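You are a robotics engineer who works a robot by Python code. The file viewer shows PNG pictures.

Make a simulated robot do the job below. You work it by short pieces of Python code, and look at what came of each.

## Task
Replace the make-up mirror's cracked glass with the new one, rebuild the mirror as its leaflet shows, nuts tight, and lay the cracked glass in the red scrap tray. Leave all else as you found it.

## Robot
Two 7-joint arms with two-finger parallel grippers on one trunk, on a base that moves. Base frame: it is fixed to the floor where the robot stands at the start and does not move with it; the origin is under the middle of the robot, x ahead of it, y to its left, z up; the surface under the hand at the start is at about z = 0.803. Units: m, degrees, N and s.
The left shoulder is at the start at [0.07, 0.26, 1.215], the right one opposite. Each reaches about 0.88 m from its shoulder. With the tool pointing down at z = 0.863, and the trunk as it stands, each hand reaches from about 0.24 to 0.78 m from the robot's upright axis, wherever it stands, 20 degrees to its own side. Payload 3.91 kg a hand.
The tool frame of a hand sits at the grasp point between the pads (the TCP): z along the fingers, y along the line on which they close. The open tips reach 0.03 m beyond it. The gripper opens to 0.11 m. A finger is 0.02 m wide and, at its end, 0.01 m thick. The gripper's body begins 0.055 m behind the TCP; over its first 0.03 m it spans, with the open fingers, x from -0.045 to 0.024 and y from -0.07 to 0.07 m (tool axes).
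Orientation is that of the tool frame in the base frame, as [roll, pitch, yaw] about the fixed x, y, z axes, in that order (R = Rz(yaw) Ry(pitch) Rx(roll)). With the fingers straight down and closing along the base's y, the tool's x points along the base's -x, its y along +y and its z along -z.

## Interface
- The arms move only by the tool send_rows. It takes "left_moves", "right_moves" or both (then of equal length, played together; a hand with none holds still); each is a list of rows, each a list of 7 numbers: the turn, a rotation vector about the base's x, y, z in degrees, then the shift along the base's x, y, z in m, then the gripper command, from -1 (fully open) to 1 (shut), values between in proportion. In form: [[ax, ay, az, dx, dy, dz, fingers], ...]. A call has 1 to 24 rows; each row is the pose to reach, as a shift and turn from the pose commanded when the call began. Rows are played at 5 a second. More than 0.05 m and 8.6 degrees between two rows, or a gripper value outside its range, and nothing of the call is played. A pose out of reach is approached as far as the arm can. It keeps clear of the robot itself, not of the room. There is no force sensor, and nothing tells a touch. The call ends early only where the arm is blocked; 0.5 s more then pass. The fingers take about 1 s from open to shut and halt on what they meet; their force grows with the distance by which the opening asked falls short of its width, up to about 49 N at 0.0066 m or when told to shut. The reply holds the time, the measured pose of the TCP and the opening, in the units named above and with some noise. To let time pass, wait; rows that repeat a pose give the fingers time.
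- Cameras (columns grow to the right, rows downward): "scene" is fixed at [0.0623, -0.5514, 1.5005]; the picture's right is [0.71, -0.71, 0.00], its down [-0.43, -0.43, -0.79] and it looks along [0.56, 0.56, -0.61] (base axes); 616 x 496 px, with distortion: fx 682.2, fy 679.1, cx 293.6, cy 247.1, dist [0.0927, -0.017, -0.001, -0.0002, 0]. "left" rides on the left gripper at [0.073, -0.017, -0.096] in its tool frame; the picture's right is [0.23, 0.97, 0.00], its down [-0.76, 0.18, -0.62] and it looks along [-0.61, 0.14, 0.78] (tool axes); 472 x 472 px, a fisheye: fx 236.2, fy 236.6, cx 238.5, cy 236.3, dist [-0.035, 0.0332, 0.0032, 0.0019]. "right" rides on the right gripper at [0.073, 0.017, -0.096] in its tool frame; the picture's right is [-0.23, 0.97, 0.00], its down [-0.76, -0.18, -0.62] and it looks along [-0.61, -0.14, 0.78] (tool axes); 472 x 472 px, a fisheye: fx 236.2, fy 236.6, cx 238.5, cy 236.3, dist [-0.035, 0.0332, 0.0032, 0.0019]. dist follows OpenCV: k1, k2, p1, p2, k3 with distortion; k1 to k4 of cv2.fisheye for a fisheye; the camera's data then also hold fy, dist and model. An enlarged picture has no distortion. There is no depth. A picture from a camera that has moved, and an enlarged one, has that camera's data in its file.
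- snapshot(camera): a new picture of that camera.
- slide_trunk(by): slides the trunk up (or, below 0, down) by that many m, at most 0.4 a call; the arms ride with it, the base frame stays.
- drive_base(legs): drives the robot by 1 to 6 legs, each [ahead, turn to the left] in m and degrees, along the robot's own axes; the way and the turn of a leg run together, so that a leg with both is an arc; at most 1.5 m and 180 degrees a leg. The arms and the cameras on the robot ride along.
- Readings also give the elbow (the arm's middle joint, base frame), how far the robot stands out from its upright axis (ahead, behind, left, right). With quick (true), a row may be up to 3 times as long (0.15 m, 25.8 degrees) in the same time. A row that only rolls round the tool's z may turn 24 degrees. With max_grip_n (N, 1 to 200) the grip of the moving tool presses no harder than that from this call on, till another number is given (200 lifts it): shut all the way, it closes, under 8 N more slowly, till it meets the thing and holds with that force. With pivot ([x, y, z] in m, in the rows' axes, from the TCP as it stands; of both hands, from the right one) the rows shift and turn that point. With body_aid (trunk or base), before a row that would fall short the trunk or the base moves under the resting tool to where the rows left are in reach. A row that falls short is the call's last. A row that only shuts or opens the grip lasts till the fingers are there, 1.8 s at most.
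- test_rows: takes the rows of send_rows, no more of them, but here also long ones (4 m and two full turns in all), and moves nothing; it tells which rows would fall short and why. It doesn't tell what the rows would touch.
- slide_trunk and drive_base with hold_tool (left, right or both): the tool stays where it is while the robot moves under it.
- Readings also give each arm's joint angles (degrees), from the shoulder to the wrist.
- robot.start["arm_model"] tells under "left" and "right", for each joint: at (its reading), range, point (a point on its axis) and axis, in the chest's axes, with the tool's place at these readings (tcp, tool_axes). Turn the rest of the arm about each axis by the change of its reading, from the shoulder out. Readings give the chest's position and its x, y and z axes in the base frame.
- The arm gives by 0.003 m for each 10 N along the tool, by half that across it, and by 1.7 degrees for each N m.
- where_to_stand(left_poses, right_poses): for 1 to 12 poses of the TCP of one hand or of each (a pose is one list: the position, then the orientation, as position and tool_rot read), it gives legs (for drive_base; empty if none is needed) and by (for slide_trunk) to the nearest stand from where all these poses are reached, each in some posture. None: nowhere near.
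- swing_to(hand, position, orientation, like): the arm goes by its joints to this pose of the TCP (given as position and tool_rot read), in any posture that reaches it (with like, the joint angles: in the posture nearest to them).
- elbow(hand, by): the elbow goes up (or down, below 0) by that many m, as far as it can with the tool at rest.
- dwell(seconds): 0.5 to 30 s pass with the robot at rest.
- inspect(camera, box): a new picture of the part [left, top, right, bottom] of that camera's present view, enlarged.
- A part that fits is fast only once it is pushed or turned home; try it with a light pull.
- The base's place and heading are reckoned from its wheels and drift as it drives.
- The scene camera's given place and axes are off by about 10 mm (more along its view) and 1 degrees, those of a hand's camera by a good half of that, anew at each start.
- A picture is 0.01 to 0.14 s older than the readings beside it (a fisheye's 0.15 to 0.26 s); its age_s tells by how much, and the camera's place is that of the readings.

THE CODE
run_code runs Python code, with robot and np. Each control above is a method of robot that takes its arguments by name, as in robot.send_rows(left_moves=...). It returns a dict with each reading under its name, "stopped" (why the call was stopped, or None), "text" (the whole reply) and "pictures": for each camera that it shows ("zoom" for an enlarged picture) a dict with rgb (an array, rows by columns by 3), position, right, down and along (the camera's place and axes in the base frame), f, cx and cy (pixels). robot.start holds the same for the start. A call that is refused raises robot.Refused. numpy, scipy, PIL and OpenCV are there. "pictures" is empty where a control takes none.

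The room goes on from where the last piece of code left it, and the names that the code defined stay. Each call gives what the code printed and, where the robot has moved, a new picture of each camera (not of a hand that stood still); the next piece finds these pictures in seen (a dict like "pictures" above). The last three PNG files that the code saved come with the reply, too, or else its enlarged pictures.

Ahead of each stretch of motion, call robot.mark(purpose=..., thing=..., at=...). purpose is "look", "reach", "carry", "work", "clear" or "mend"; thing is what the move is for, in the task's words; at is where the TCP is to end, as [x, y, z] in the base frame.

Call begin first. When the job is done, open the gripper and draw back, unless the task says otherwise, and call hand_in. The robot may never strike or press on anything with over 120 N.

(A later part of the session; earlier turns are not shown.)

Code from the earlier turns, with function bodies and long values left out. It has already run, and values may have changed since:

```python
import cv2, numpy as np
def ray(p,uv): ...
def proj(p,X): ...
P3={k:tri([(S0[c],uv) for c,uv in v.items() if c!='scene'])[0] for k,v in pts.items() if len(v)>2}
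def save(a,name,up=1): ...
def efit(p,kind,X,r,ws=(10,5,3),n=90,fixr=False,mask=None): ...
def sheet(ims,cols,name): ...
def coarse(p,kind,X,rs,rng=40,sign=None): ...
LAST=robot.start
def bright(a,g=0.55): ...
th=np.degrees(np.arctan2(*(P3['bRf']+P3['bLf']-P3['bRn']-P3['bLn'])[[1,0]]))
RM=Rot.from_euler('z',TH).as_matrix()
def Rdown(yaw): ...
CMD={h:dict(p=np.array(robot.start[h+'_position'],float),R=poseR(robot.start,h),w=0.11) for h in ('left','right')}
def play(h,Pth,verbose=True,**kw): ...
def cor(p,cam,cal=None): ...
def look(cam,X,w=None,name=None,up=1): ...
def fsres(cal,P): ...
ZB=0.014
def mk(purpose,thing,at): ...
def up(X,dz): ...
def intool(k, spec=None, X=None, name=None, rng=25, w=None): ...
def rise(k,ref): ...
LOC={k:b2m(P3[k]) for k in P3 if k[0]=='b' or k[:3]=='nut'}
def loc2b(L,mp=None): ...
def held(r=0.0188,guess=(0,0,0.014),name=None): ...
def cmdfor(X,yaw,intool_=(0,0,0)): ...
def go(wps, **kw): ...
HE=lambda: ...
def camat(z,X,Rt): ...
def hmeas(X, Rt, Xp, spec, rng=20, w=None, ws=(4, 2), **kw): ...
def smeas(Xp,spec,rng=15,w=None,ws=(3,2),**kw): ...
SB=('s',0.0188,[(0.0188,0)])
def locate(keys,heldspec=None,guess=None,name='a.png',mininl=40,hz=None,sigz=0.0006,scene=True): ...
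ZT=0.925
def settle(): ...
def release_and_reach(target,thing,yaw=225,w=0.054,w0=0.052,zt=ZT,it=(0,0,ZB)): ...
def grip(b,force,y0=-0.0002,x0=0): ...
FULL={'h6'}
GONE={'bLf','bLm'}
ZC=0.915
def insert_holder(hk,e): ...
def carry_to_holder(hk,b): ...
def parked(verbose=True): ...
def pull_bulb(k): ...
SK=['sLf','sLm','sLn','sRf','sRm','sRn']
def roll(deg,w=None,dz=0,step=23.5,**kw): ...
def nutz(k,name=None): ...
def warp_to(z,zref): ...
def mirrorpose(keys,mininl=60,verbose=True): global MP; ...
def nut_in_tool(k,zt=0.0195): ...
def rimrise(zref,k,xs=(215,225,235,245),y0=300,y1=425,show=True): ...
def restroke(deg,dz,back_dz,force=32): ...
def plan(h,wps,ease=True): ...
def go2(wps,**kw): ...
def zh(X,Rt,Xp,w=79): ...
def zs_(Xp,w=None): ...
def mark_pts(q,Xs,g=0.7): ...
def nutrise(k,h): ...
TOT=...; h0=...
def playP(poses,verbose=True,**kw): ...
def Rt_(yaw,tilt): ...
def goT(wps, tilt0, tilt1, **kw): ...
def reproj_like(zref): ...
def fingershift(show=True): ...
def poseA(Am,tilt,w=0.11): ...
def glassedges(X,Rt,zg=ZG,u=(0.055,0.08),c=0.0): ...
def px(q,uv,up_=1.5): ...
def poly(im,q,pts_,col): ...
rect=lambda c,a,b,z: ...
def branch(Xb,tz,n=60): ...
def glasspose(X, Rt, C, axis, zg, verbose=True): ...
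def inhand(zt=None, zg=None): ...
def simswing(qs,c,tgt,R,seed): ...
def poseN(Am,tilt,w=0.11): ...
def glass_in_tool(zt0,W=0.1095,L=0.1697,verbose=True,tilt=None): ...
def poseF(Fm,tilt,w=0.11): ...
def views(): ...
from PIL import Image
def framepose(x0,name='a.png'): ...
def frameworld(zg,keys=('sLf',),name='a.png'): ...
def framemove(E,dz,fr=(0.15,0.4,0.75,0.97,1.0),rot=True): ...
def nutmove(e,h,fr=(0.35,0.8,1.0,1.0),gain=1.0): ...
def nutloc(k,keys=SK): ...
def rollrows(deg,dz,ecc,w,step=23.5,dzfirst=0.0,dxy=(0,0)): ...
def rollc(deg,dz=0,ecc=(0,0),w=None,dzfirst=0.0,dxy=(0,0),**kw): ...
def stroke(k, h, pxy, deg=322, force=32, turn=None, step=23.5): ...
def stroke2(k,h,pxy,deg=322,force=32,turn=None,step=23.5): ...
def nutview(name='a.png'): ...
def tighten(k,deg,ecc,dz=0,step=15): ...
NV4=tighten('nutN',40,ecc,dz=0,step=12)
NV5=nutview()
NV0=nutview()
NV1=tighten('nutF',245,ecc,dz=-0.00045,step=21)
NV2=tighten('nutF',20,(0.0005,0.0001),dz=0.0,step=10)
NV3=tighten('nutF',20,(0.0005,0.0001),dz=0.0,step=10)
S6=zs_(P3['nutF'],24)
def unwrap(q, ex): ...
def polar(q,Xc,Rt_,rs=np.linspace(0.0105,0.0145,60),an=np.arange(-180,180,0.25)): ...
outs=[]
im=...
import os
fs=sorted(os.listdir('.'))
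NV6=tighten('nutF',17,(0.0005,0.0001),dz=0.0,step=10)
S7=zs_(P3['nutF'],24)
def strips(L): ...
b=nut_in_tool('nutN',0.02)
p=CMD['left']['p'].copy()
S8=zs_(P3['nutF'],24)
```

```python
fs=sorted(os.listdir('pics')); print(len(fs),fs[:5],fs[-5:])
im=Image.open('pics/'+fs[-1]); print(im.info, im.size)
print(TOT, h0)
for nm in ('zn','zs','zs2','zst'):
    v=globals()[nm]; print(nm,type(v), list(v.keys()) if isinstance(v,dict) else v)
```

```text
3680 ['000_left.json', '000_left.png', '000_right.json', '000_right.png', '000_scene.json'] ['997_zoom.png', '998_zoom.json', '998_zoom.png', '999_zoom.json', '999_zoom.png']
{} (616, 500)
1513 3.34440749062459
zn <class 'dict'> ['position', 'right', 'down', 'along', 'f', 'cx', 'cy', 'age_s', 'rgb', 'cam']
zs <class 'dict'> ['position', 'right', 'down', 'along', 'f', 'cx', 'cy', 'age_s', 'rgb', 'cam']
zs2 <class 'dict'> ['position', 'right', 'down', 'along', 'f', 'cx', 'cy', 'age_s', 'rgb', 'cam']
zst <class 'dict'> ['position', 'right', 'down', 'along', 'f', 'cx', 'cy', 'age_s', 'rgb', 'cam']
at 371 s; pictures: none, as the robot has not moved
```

```python
import json
def loadpic(n):
    j=json.load(open(f'pics/{n}.json')); q={k:(np.array(v) if isinstance(v,list) else v) for k,v in j.items()}; q['rgb']=np.array(Image.open(f'pics/{n}.png').convert('RGB')); return q
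names=sorted([f[:-5] for f in fs if f.endswith('zoom.json')],key=lambda s:int(s.split('_')[0]))
print(json.load(open(f'pics/{names[0]}.json')))
L=[]
for n in names:
    j=json.load(open(f'pics/{n}.json')); pos=np.array(j['position'])
    if np.linalg.norm(pos-[0.0623,-0.5514,1.5005])>0.01: continue
    q={k:(np.array(v) if isinstance(v,list) else v) for k,v in j.items()}; q['cam']='scene'; qc=cor(q,'scene')
    for k in ('nutN','nutF'):
        uv=proj(qc,P3[k])
        if 150<uv[0]<470 and 120<uv[1]<380 and q['f']>3000: L.append((n,k,int(q['f'])))
print(L)
```

```text
{'position': [0.0623, -0.5514, 1.5005], 'right': [0.709, -0.7052, 0.0], 'down': [-0.4302, -0.4325, -0.7924], 'along': [0.5588, 0.5618, -0.6101], 'f': 1226.7, 'cx': 251.8, 'cy': 423.0, 'age_s': 0.065}
[('019_zoom', 'nutF', 4096), ('024_zoom', 'nutN', 4138), ('037_zoom', 'nutF', 4100), ('061_zoom', 'nutN', 4138), ('074_zoom', 'nutF', 4100), ('186_zoom', 'nutF', 4088), ('196_zoom', 'nutF', 4088), ('205_zoom', 'nutF', 4088), ('214_zoom', 'nutF', 4088), ('231_zoom', 'nutF', 4088), ('232_zoom', 'nutN', 4108), ('289_zoom', 'nutF', 4127), ('290_zoom', 'nutN', 4108), ('408_zoom', 'nutN', 10577), ('411_zoom', 'nutN', 4108), ('434_zoom', 'nutN', 4108), ('435_zoom', 'nutN', 9461), ('444_zoom', 'nutN', 4108), ('446_zoom', 'nutN', 10577), ('450_zoom', 'nutN', 10577), ('453_zoom', 'nutN', 10577), ('465_zoom', 'nutF', 4100), ('470_zoom', 'nutN', 10577), ('479_zoom', 'nutN', 4138), ('485_zoom', 'nutN', 10577), ('489_zoom', 'nutN', 10577), ('495_zoom', 'nutN', 10577), ('501_zoom', 'nutN', 10577), ('508_zoom', 'nutN', 10577), ('528_zoom', 'nutN', 10577), ('541_zoom', 'nutF', 4127), ('542_zoom', 'nutF', 10577), ('558_zoom', 'nutF', 4088), ('559_zoom', 'nutF', 10577), ('565_zoom', 'nutF', 4088), ('566_zoom', 'nutF', 10577), ('575_zoom',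 'nutF', 4088), ('576_zoom', 'nutF', 10577), ('582_zoom', 'nutF', 4088), ('583_zoom', 'nutF', 10577), ('589_zoom', 'nutF', 4088), ('590_zoom', 'nutF', 10577), ('654_zoom', 'nutN', 4723), ('1103_zoom', 'nutN', 5322), ('1105_zoom', 'nutF', 5261), ('1108_zoom', 'nutN', 6093), ('1125_zoom', 'nutN', 5322), ('1128_zoom', 'nutN', 5241), ('1130_zoom', 'nutF', 5235), ('1133_zoom', 'nutN', 6084), ('1154_zoom', 'nutN', 5322), ('1157_zoom', 'nutN', 5241), ('1159_zoom', 'nutF', 5235), ('1162_zoom', 'nutN', 6084), ('1180_zoom', 'nutN', 5322), ('1184_zoom', 'nutN', 5241), ('1186_zoom', 'nutF', 5235), ('1189_zoom', 'nutN', 6084), ('1244_zoom', 'nutF', 4088), ('1245_zoom', 'nutN', 4138), ('1264_zoom', 'nutF', 4088), ('1265_zoom', 'nutN', 4104), ('1271_zoom', 'nutN', 10577), ('1272_zoom', 'nutF', 10577), ('1290_zoom', 'nutF', 4088), ('1291_zoom', 'nutN', 4104), ('1384_zoom', 'nutN', 4104), ('1385_zoom', 'nutN', 8519), ('1406_zoom', 'nutN', 4104), ('1414_zoom', 'nutN', 4104), ('1425_zoom', 'nutN', 4104), ('1437_zoom', 'nutN', 4138), ('1438_zoom', 'nutN', 8519), ('1451_zoom', 'nutN', 4138), ('1458_zoom', 'nutN', 8519), ('1460_zoom', 'nutN', 4108), ('1461_zoom', 'nutN', 10577), ('1483_zoom', 'nutN', 4158), ('1484_zoom', 'nutN', 10577), ('1507_zoom', 'nutN', 4108), ('1508_zoom', 'nutN', 10577), ('1525_zoom', 'nutN', 4108), ('1526_zoom', 'nutN', 10577), ('1547_zoom', 'nutN', 4108), ('1548_zoom', 'nutN', 10577), ('1562_zoom', 'nutN', 4108), ('1563_zoom', 'nutN', 10577), ('1577_zoom', 'nutN', 4108), ('1578_zoom', 'nutN', 10577), ('1592_zoom', 'nutN', 4108), ('1593_zoom', 'nutN', 10577), ('1600_zoom', 'nutN', 10577), ('1609_zoom', 'nutN', 4108), ('1610_zoom', 'nutN', 10577), ('1616_zoom', 'nutN', 10577), ('1636_zoom', 'nutN', 4108), ('1637_zoom', 'nutN', 10577), ('1656_zoom', 'nutF', 4127), ('1665_zoom',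 'nutF', 4088), ('1671_zoom', 'nutF', 4088), ('1672_zoom', 'nutF', 10512), ('1681_zoom', 'nutF', 4127), ('1688_zoom', 'nutF', 4088), ('1689_zoom', 'nutF', 10577), ('1699_zoom', 'nutF', 4088), ('1700_zoom', 'nutF', 10577), ('1717_zoom', 'nutF', 4088), ('1718_zoom', 'nutF', 10577), ('1732_zoom', 'nutF', 4088), ('1733_zoom', 'nutF', 10577), ('1747_zoom', 'nutF', 4088), ('1748_zoom', 'nutF', 10577), ('1765_zoom', 'nutF', 4088), ('1766_zoom', 'nutF', 10577), ('1772_zoom', 'nutF', 10577), ('1782_zoom', 'nutF', 4088), ('1783_zoom', 'nutF', 10577), ('1789_zoom', 'nutF', 10577), ('1799_zoom', 'nutF', 4088), ('1800_zoom', 'nutF', 10577), ('1806_zoom', 'nutF', 10577), ('1816_zoom', 'nutF', 4088), ('1817_zoom', 'nutF', 10577), ('1823_zoom', 'nutF', 10577), ('1834_zoom', 'nutF', 4088), ('1835_zoom', 'nutF', 10577), ('1836_zoom', 'nutF', 10577)]
at 371 s; pictures: none, as the robot has not moved
```

```python
ims=[]
for n,k,f in L:
    i=int(n.split('_')[0])
    if not (i in (19,24,289,290,408,446,450,453,470,485,489,495,501,508,542,559,566,576,583,1461,1484,1508,1526,1548,1593,1610,1637,1700,1718,1733,1748,1800,1817,1836)): continue
    q=loadpic(n); q['cam']='scene'; qc=cor(q,'scene')
    X1=coarse(qc,'c',up(P3[k],0.001),[(0.0033,1),(0.0130,0)],60 if f>8000 else 25); ft=efit(qc,'c',X1,0.0033,ws=(3,2))
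    if ft is None: print(n,'none'); continue
    d=ray(qc,ft['uv'])[0]; o=qc['position']; S=loc2b(LOC[k],np.zeros(3)) if i<600 else P3[k]
    t=((S-o)[:2]@d[:2])/(d[:2]@d[:2]); e=(o+t*d-S)@RM*1e3
    print(n,k,e.round(2),ft['inl'])
    if i in (408,446,450,542,559,1548,1637,1836):
        u,v=np.round(ft['uv']).astype(int); c=np.pad(bright(q['rgb'],0.6),((200,200),(200,200),(0,0)))[v+200-110:v+200+200,u+200-170:u+200+170]
        c=cv2.resize(c,None,fx=1.4,fy=1.4,interpolation=cv2.INTER_CUBIC); cv2.putText(c,n+k,(5,20),0,0.7,(255,255,255),2); ims.append(c)
sheet(ims,4,'a.png')
```

```text
019_zoom nutF [-0.01  0.01 -0.17] 90
024_zoom nutN [-0.02  0.01 -0.12] 88
289_zoom nutF [ 0.41 -0.26  0.16] 90
290_zoom nutN [ 0.44 -0.17  0.05] 87
408_zoom nutN [ 0.43 -0.16  0.  ] 90
446_zoom nutN [ 0.74 -0.28  0.28] 11
450_zoom nutN [ 0.18 -0.07 -0.19] 12
453_zoom nutN [ 0.62 -0.24 -0.05] 12
470_zoom nutN [ 0.56 -0.22  0.33] 90
485_zoom nutN [-5.77  2.17 -5.27] 15
489_zoom nutN [ 0.35 -0.13  0.56] 20
495_zoom nutN [-6.48  2.43 -3.34] 26
501_zoom nutN [ 0.13 -0.05  2.72] 12
508_zoom nutN [ 0.33 -0.13  5.54] 18
542_zoom nutF [ 0.27 -0.18 -0.07] 90
559_zoom nutF [ 0.31 -0.2   0.37] 90
566_zoom nutF [ 0.34 -0.22  1.28] 90
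576_zoom nutF [ 0.42 -0.27  2.3 ] 90
583_zoom nutF [ 0.4  -0.26  3.39] 90
1461_zoom nutN [ 0.82 -0.32  2.97] 90
1484_zoom nutN [ 0.06 -0.02  1.91] 80
1508_zoom nutN [ 0.04 -0.02  1.03] 90
1526_zoom nutN [ 0.03 -0.01  0.16] 90
1548_zoom nutN [ 0.03 -0.01 -0.15] 90
1593_zoom nutN [ 0.04 -0.01 -0.31] 90
1610_zoom nutN [ 0.05 -0.02 -0.31] 90
1637_zoom nutN [ 0.04 -0.02 -0.33] 90
1700_zoom nutF [ 0.2  -0.13  2.93] 90
1718_zoom nutF [ 0.21 -0.13  2.05] 90
1733_zoom nutF [ 0.12 -0.08  1.12] 90
1748_zoom nutF [ 0.09 -0.06  0.21] 90
1800_zoom nutF [ 0.07 -0.05 -0.3 ] 90
1817_zoom nutF [ 0.08 -0.05 -0.33] 90
1836_zoom nutF [ 0.08 -0.05 -0.34] 90
at 371 s; pictures: a.png
```

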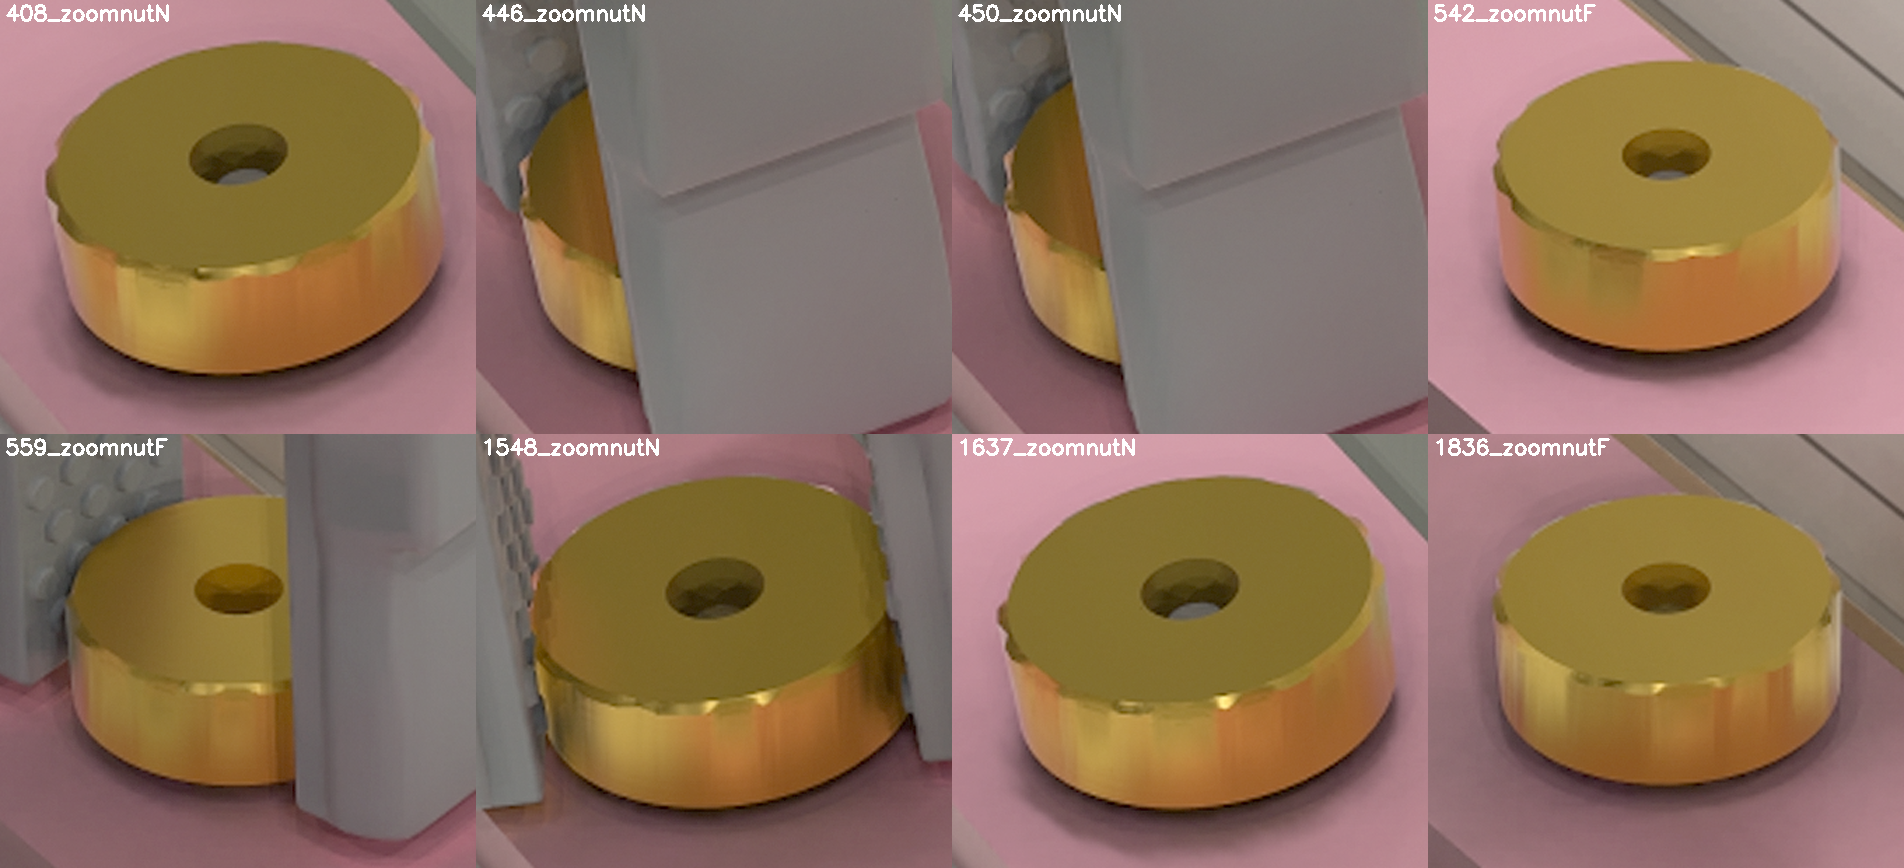

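```python
BIAS=np.array([-0.0004,0.0007,0.0007])
def reach_bulb(hk,z0=0.915,yaw0=None):
    p=CMD['left']['p'].copy(); g=cmdfor(P3['p'+hk],225,(0,-0.0002,ZB))
    mk('reach','bulb',g)
    wps=[dict(p=up(p,0.016),v=0.016),dict(p=[p[0],p[1],max(z0,0.925)],v=0.03,b=0.015,**({'yaw':yaw0} if yaw0 else {})),dict(p=[g[0],g[1],0.921],yaw=225,w=0.054,v=0.04,b=0.010),dict(p=up(g,0.030),v=0.014),dict(p=g,v=0.014)]
    go(wps); settle()
    X,Rt,_=locate(['p'+k for k in FULL]+[k for k in ['h1','h2','h3','h4','h5','h6'] if k not in FULL])
    a,b,ob=intool('p'+hk); b2=Rt.T@(P3['p'+hk]-X); print('before grip',(a*1e3).round(1),(b*1e3).round(1),ob['inl'],(b2*1e3).round(1))
    return b2,b,ob
b2,b,ob=reach_bulb('h6',yaw0=90)
```

```text
t 377.1 stop None m [ 0.0507 -0.3054  0.8622] err mm [0.3 0.9 1.1] [ 0.1 -0.2  0.2] w 0.0544 q [80.4, 28.5, -107.6, 82.1, -66.9, -5.4, 40.3] tz 1.2894
loc ['ph2', 'ph5', 'ph4', 'ph1', 'ph6']   res 0.6 true-cmd [-0.9  0.4  1. ] rot [0.02 0.02 0.12] held None
before grip [ 0.2 -0.  14.9] [ 1.  -0.2 13.7] 86 [ 0.6 -0.1 14.3]
at 377 s; pictures: scene, left, a.png
```

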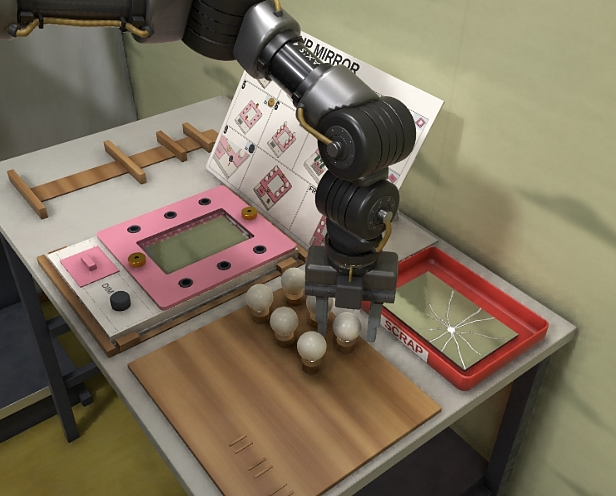

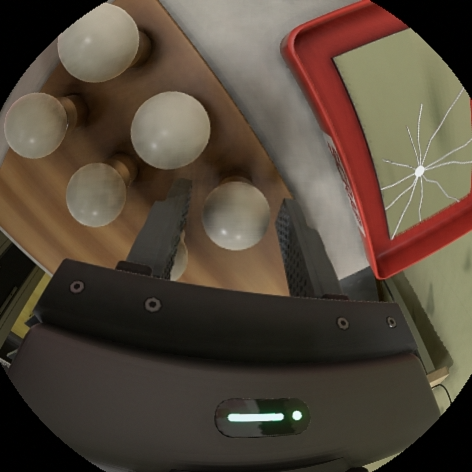

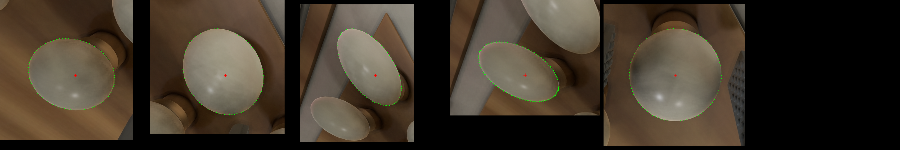

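```python
BT_=np.array([0,-0.0002,0.014])
def carry_bulb(hk,bk,b2,zc=0.943):
    mk('reach','bulb',CMD['left']['p'])
    grip(b2*0.7+BT_*0.3,22); assert 0.033<LAST['left_gripper_width']<0.038
    FULL.discard(hk)
    p=CMD['left']['p'].copy(); bt=np.array([0,-0.0002,b2[2]]); hov=cmdfor(up(P3[bk],0.0140),225,bt)
    mk('carry','bulb',up(hov,-0.014))
    go([dict(p=up(p,0.014),v=0.010),dict(p=[p[0],p[1],zc],v=0.03,b=0.015),dict(p=[hov[0],hov[1],zc-0.006],v=0.04,b=0.014),dict(p=up(hov,0.012),v=0.018),dict(p=hov,v=0.009)]); settle()
    return bulbloc(bk,bt)
def bulbloc(bk,bt):
    keys=['s'+k[1:] for k in GONE]+[k for k in ['bLf','bLm','bLn','bRf','bRm','bRn'] if k not in GONE]
    X,Rt,b=locate([k for k in keys if k!='s'+bk[1:]],SB,bt)
    e=(X+Rt@(b+[0,0,0.0365])-up(P3[bk],-0.0365))@RM; print('pin-seat mm',(e*1e3).round(2))
    save(bright(look('scene',up(P3[bk],-0.005),70)['rgb'],0.7),'b.png',1.6)
    return e,b
e,b=carry_bulb('h6','bLf',b2)
```

```text
t 378.8 stop None m [ 0.0508 -0.3063  0.8607] err mm [-0.1 -0.2 -0.4] [ 0.2 -0.1  0.2] w 0.0357 q [80.3, 28.5, -107.6, 81.8, -66.9, -5.4, 40.1] tz 1.2895
t 382.9 stop None m [0.0655 0.0815 0.8852] err mm [-0.5  0.1  0.8] [ 0.2 -0.1  0.2] w 0.0357 q [80.4, 79.9, -110.8, 95.7, -60.1, -4.6, 1.4] tz 1.2964
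loc ['sLn'] hand scene res 0.6 true-cmd [-1.   0.   0.4] rot [-0.01  0.03  0.  ] held [-0.4 -0.2 12.9]
pin-seat mm [-0.91 -0.97 15.17]
at 383 s; pictures: scene, left, a.png, b.png
```

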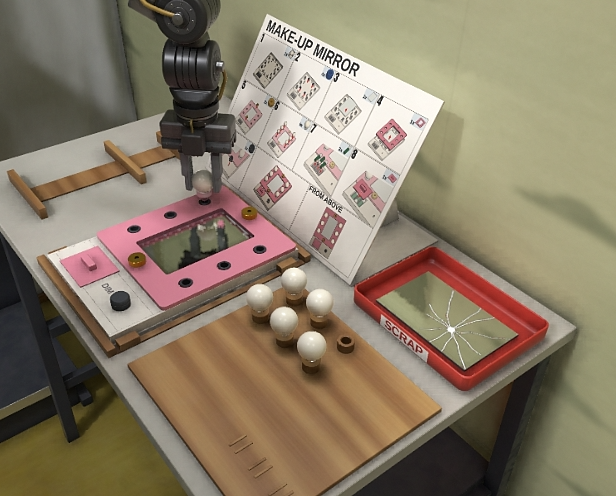

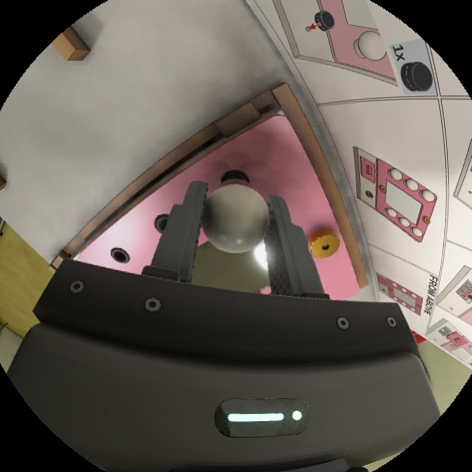

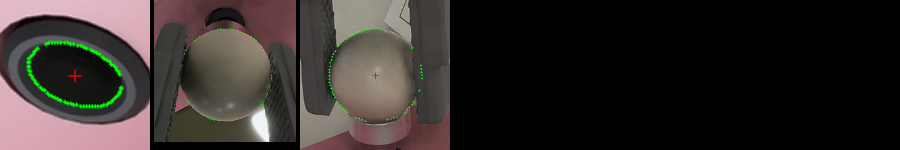

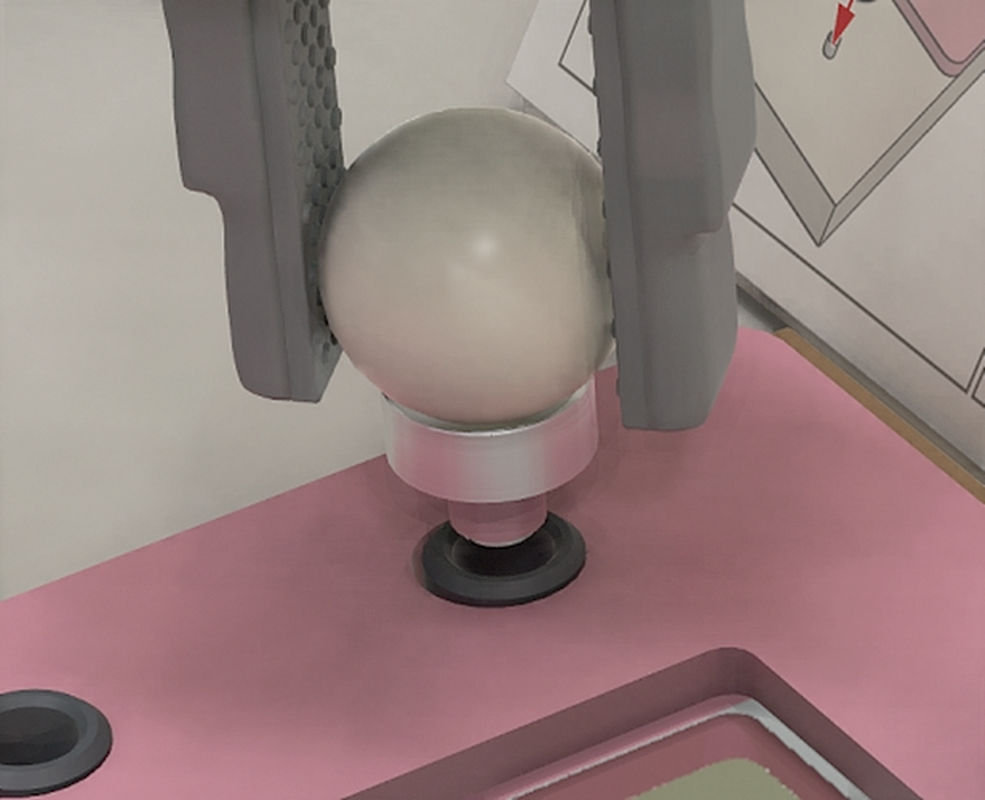

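```python
for k in ('nutN','nutF'): LOC[k][2]=0.84075
mirrorpose([k for k in SK if k!='sLf'])
def bulbloc(bk,bt):
    keys=['s'+k[1:] for k in GONE]+[k for k in ['bLf','bLm','bLn','bRf','bRm','bRn'] if k not in GONE]+['nutN','nutF']
    X,Rt,b=locate([k for k in keys if k!='s'+bk[1:]],SB,bt)
    e=(X+Rt@(b+[0,0,0.0365])-up(P3[bk],-0.0365))@RM; print('pin-seat mm',(e*1e3).round(2))
    q=cor(look('scene',up(P3[bk],-0.005),70),'scene'); im=cv2.resize(bright(q['rgb'],0.7),None,fx=2,fy=2,interpolation=cv2.INTER_CUBIC)
    c=X+Rt@b
    for zz,r in ((-0.0256,0.0125),(-0.0355,0.0057)):
        for a in np.linspace(0,2*np.pi,24): cv2.circle(im,tuple(np.round((proj(q,c+[r*np.cos(a),r*np.sin(a),zz])+.5)*2).astype(int).tolist()),1,(0,255,0),-1)
    Image.fromarray(im).save('b.png')
    return e,b
e,b=bulbloc('bLf',b)
```

```text
mirror shift mm [-0.59  0.53] deg -0.042 res 0.09 ['sLm', 'sLn', 'sRf', 'sRm', 'sRn']
loc ['sLn', 'nutF'] hand scene res 1.0 true-cmd [-0.7  0.3  0.5] rot [0.   0.08 0.09] held [-0.6 -0.2 13.1]
pin-seat mm [-0.79 -0.76 14.94]
at 383 s; pictures: a.png, b.png
```

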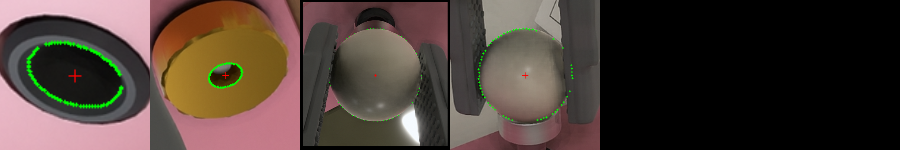

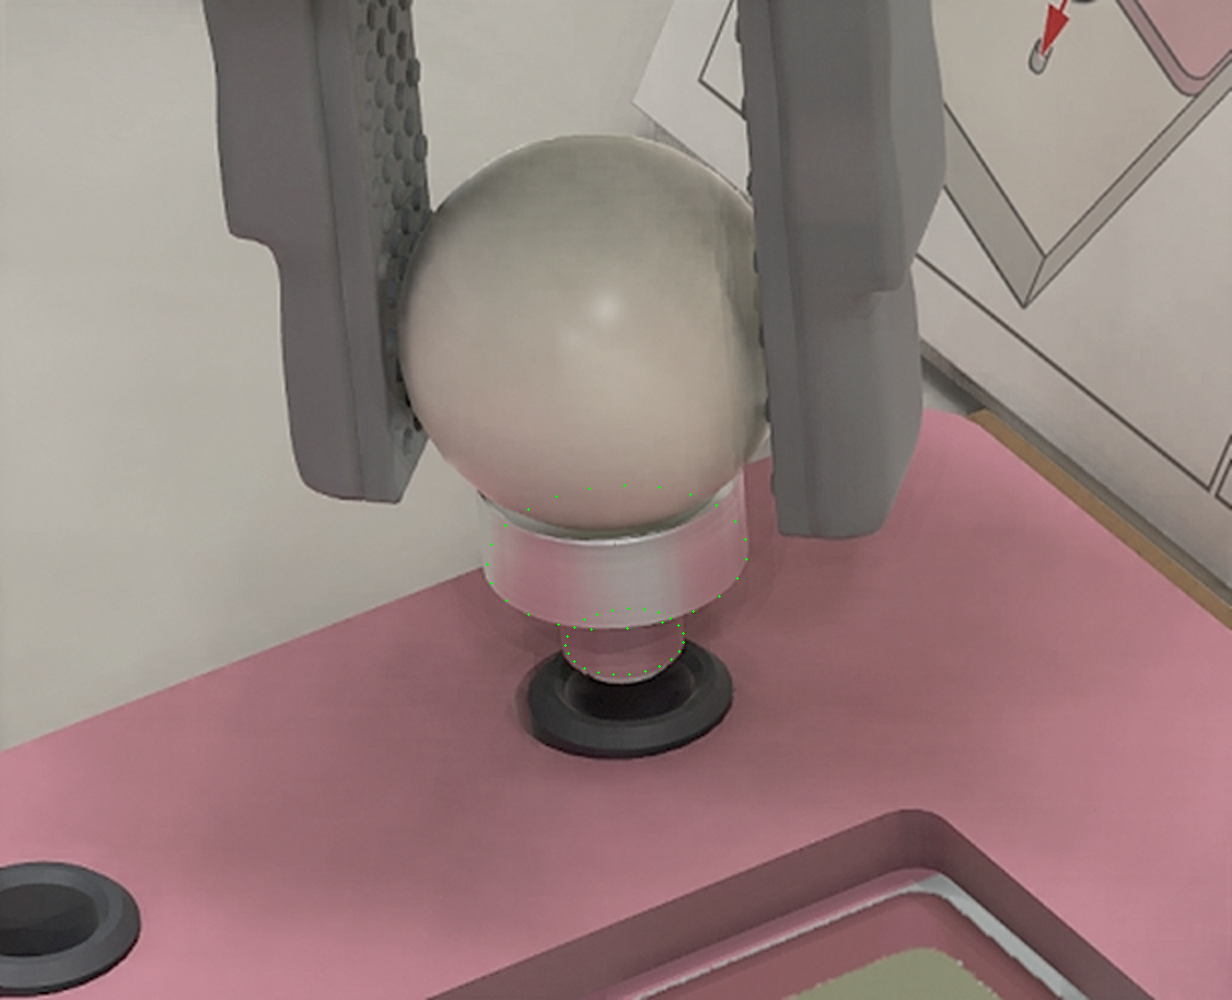

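```python
def bulbz(bk,h=0.0):
    ft=smeas(up(P3[bk],h),SB,rng=20)
    t=((P3[bk]-ft['o'])[:2]@ft['d'][:2])/(ft['d'][:2]@ft['d'][:2]); d=(ft['o']+t*ft['d']-P3[bk])@RM*1e3; print('scene bulb',bk,d.round(2),ft['inl'],round(ft['r'],5)); return d[2]
def bulb_in(e,zs,gain=0.8):
    p=CMD['left']['p'].copy(); R=CMD['left']['R']
    playP([(p+RM@np.array([-e[0]*gain*min(1,(i+1)/1.4),-e[1]*gain*min(1,(i+1)/1.4),z-e[2]]),R,0.0) for i,z in enumerate(zs)]); settle()
mk('work','bulb',up(CMD['left']['p'],-0.015))
bulb_in(e,[0.0135,0.0115,0.008,0.004,0.0,-0.001,-0.001])
e,b=bulbloc('bLf',b); bulbz('bLf')
```

```text
t 384.5 stop None m [0.0676 0.0813 0.8699] err mm [ 0.9 -0.9  1.5] [ 0.1 -0.2  0.2] w 0.0357 q [78.0, 78.8, -111.3, 93.9, -57.1, -4.6, 0.8] tz 1.297
loc ['sLn', 'nutF'] hand scene res 0.9 true-cmd [-0.8  0.2  1.1] rot [-0.09  0.01  0.19] held [-0.5 -0.3 12.9]
pin-seat mm [-0.16 -0.25 -0.16]
scene bulb bLf [-0.05  0.03 -0.38] 52 0.01874
at 384 s; pictures: scene, left, a.png, b.png
```

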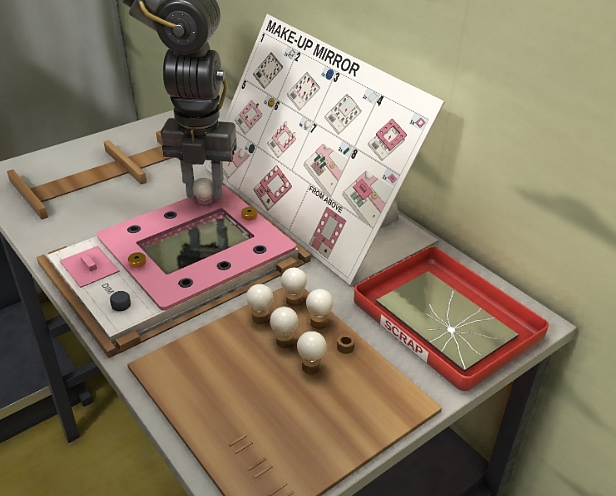

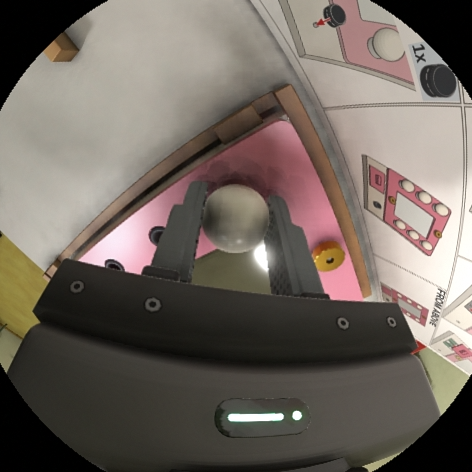

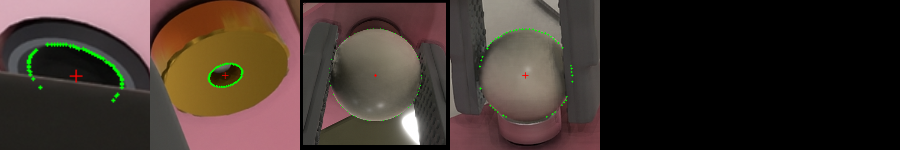

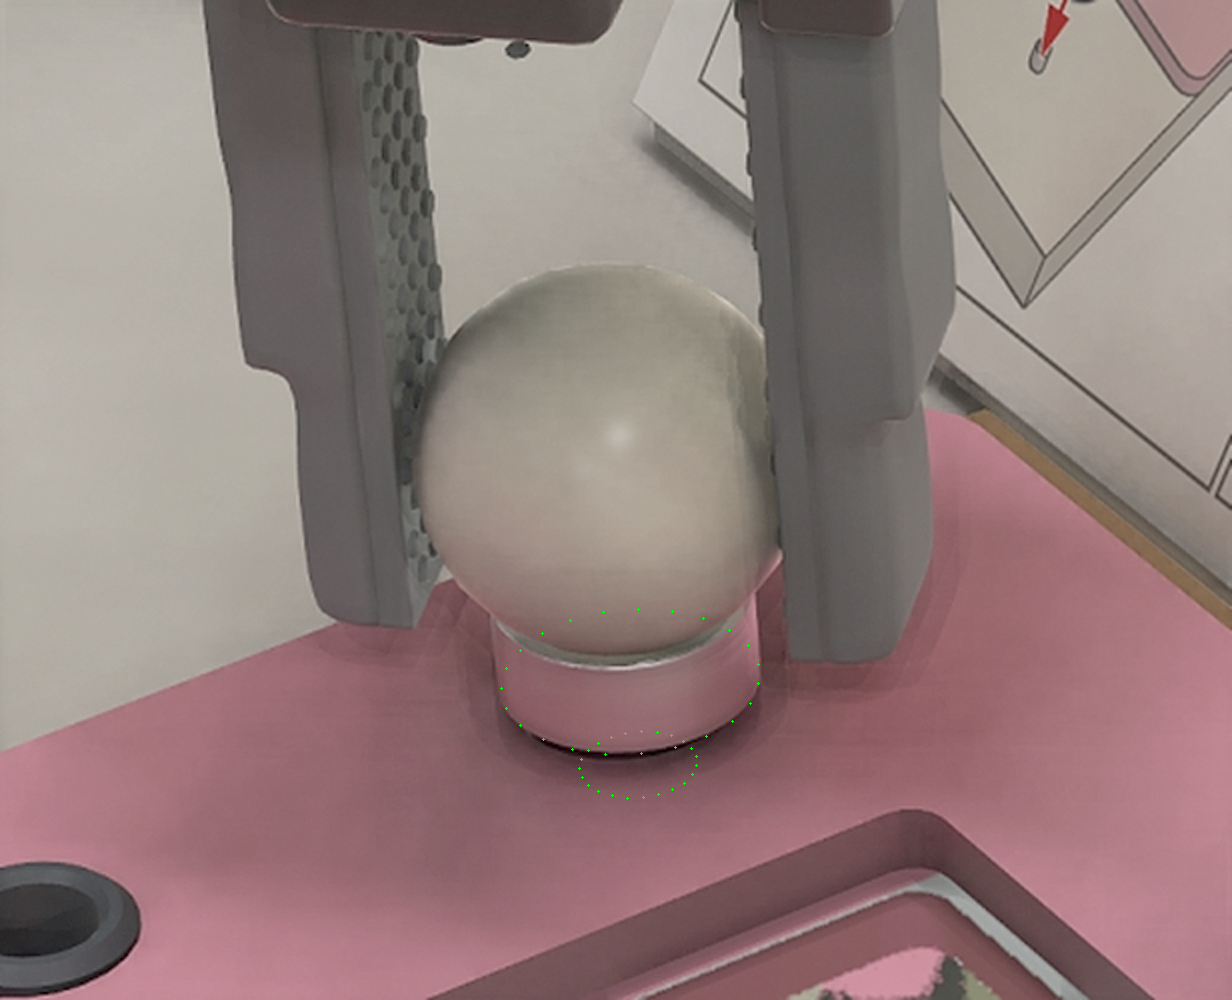

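```python
p=CMD['left']['p'].copy(); R=CMD['left']['R']
mk('work','bulb',up(p,-0.005))
playP([(up(p,d),R,0.0) for d in (-0.0025,-0.005,-0.005)]); settle()
e1,b1=bulbloc('bLf',b); bulbz('bLf')
slip=max(0,b[2]-b1[2])
mk('work','bulb',up(p,0.0025))
playP([(up(p,d),R,0.0) for d in (-0.001,0.0028-slip,0.0028-slip)]); settle()
e2,b2=bulbloc('bLf',b1); bulbz('bLf')
```

```text
t 385.1 stop None m [0.0676 0.0812 0.8699] err mm [ 0.9 -1.   6.5] [ 0.1 -0.3  0.3] w 0.0357 q [77.8, 78.7, -111.3, 93.7, -56.9, -4.6, 0.8] tz 1.2972
loc [] hand scene res 1.9 true-cmd [0.7 3.2 2.4] rot [ 0.01 -0.01 -0.  ] held [ 0.2 -0.4 12. ]
pin-seat mm [ 1.7   3.39 -2.89]
scene bulb bLf [-0.08  0.05 -0.31] 57 0.01873
t 385.8 stop None m [0.0676 0.0812 0.8699] err mm [ 0.9 -1.  -0.4] [ 0.2 -0.2  0.2] w 0.0357 q [78.0, 78.9, -111.1, 94.3, -57.3, -4.8, 1.0] tz 1.2967
loc ['sLn', 'nutF'] hand scene res 1.5 true-cmd [-0.5  0.5 -0.7] rot [-0.01 -0.07  0.1 ] held [-0.6 -0.2 13.1]
pin-seat mm [ 0.12  0.01 -0.21]
scene bulb bLf [-0.06  0.03 -0.29] 56 0.01872
at 386 s; pictures: scene, a.png, b.png
```

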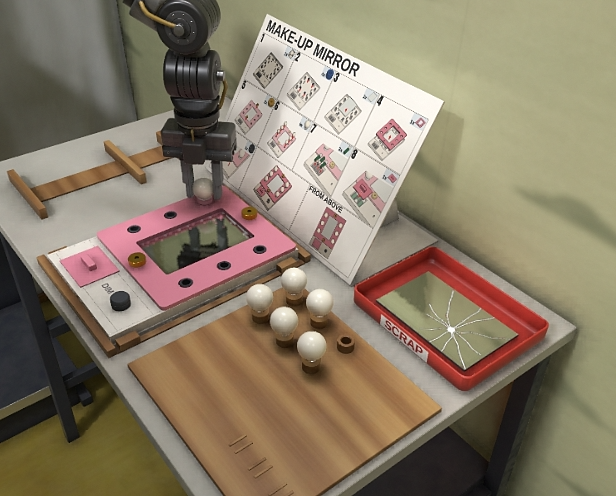

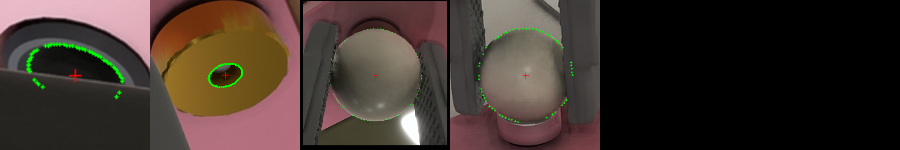

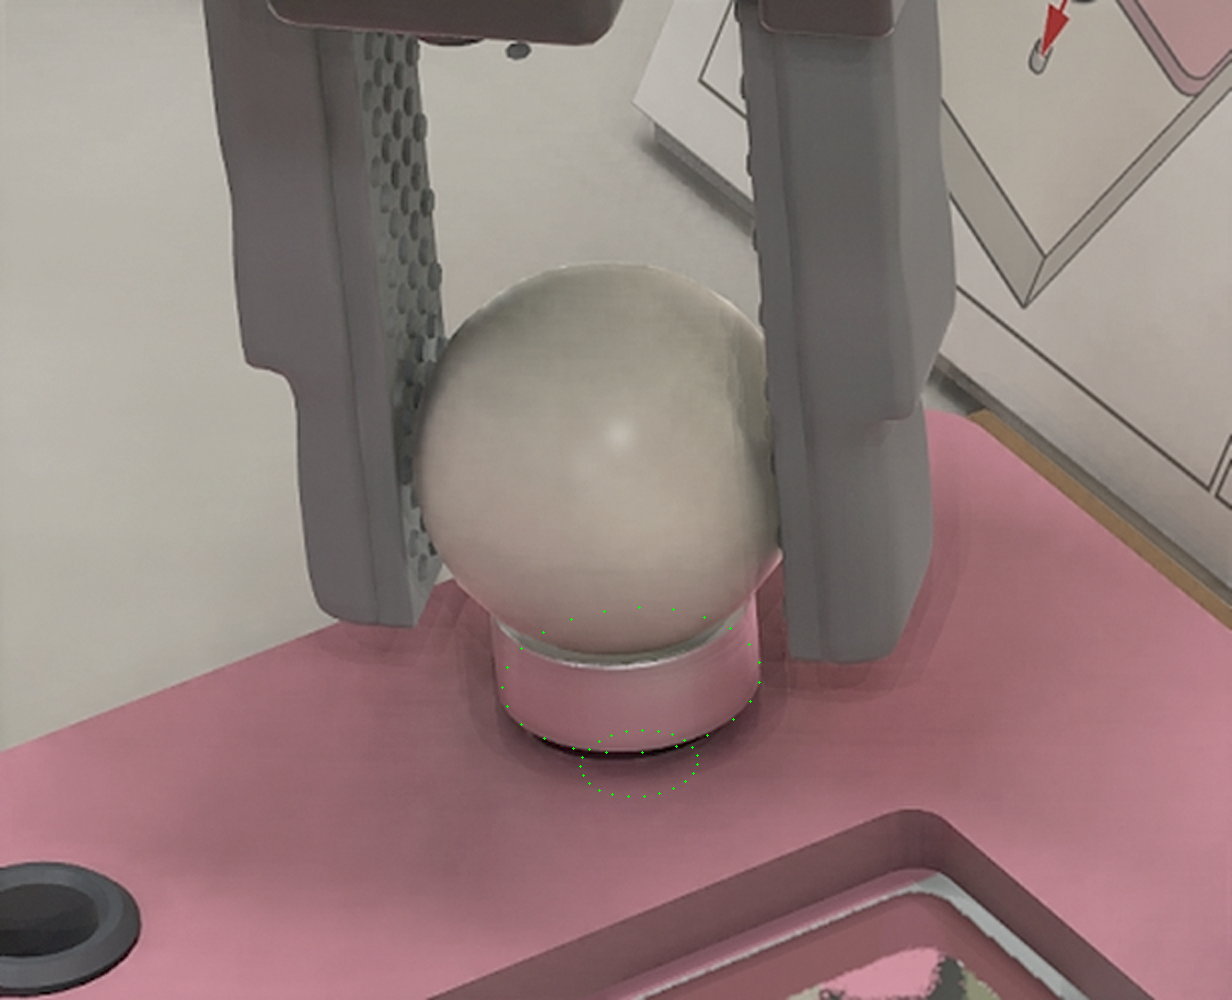

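```python
mk('work','bulb',up(p,0.0033))
playP([(up(p,0.0034),R,0.0)]*2); settle()
e2,b2=bulbloc('bLf',b); bulbz('bLf')
```

```text
t 386.3 stop None m [0.0677 0.0811 0.87  ] err mm [ 1.  -1.1 -1.8] [ 0.1 -0.2  0.2] w 0.0357 q [77.9, 79.0, -111.0, 94.4, -57.3, -4.8, 1.0] tz 1.2968
loc ['sLn', 'nutF'] hand scene res 1.5 true-cmd [-0.6  0.4 -2.1] rot [ 0.03 -0.06  0.13] held [-0.6 -0.2 13.1]
pin-seat mm [ 0.08 -0.04 -0.17]
scene bulb bLf [-0.04  0.02 -0.29] 54 0.01873
at 386 s; pictures: scene, a.png, b.png
```

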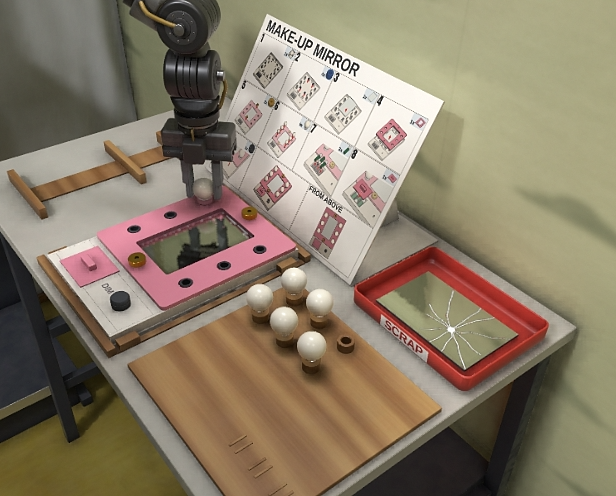

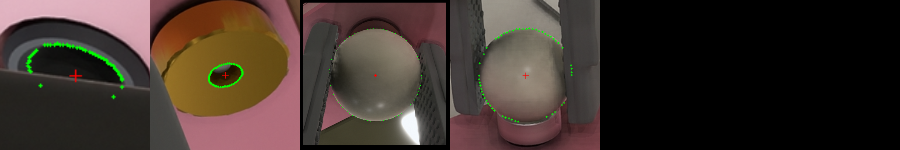

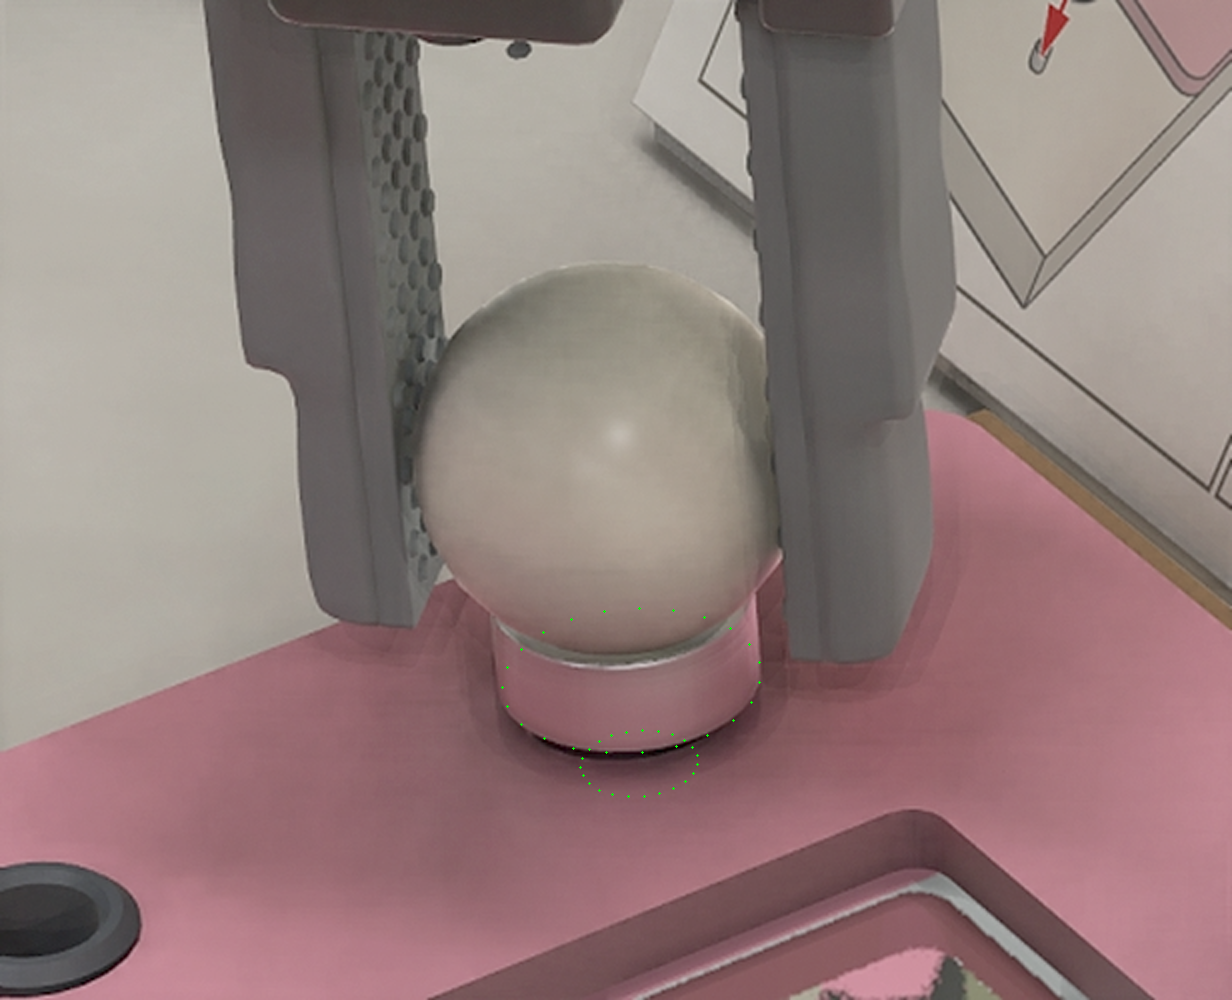

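```python
def release_bulb(bk):
    p=CMD['left']['p'].copy(); mk('clear','bulb',up(p,0.05))
    play('left',np.array([[*up(p,-0.001),0,0.054]]),verbose=False); GONE.discard(bk)
for k in ['bLf','bLm','bLn','bRf','bRm','bRn']: LOC[k][2]=0.8565; P3[k]=loc2b(LOC[k])
parked(); print()
release_bulb('bLf')
b2,b,ob=reach_bulb('h3')
bulbz('bLf')
assert np.abs(b2-BT_).max()<0.003 and np.abs(b-BT_).max()<0.0035
e,b=carry_bulb('h3','bLm',b2)
```

```text
h1 [-0.2  0.4 26.3] 76 | h2 [-0.5  0.8 26.3] 81 | h3 [ 0.8  0.7 26.3] 84 | h4 [-0.3  0.3 26.3] 64 | h5 [ 0.5  0.3 26.3] 75 | 
t 391.1 stop None m [-0.0083 -0.3066  0.8618] err mm [ 0.3 -1.   0.7] [ 0.1 -0.2  0.2] w 0.0539 q [78.3, 28.5, -108.0, 93.4, -67.0, -11.7, 50.8] tz 1.3029
loc ['ph2', 'ph3', 'ph5', 'ph1', 'h6']   res 0.6 true-cmd [-0.4  0.6  1.3] rot [ 0.03 -0.04  0.17] held None
before grip [ 0.6 -0.5 13.9] [ 0.4 -0.4 14.1] 89 [ 0.1 -0.3 14.6]
scene bulb bLf [ 0.54 -0.29  0.03] 66 0.0188
t 392.6 stop None m [-0.008  -0.306   0.8615] err mm [ 0.7 -0.6  0.4] [ 0.2 -0.1  0.2] w 0.0348 q [78.2, 28.6, -108.0, 93.4, -67.0, -11.7, 50.7] tz 1.3029
t 396.6 stop None m [-0.0005  0.0814  0.8843] err mm [-0.5 -0.1 -0.1] [ 0.2 -0.1  0.2] w 0.0348 q [82.6, 85.5, -117.4, 109.4, -57.1, -11.6, 7.2] tz 1.3016
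loc ['sRf', 'bLf', 'nutF'] hand scene res 1.1 true-cmd [-1.2  0.5  0.4] rot [-0.01  0.05  0.15] held [-0.2 -0.  13.5]
pin-seat mm [-0.85 -0.51 14.85]
at 397 s; pictures: scene, left, a.png, b.png
```

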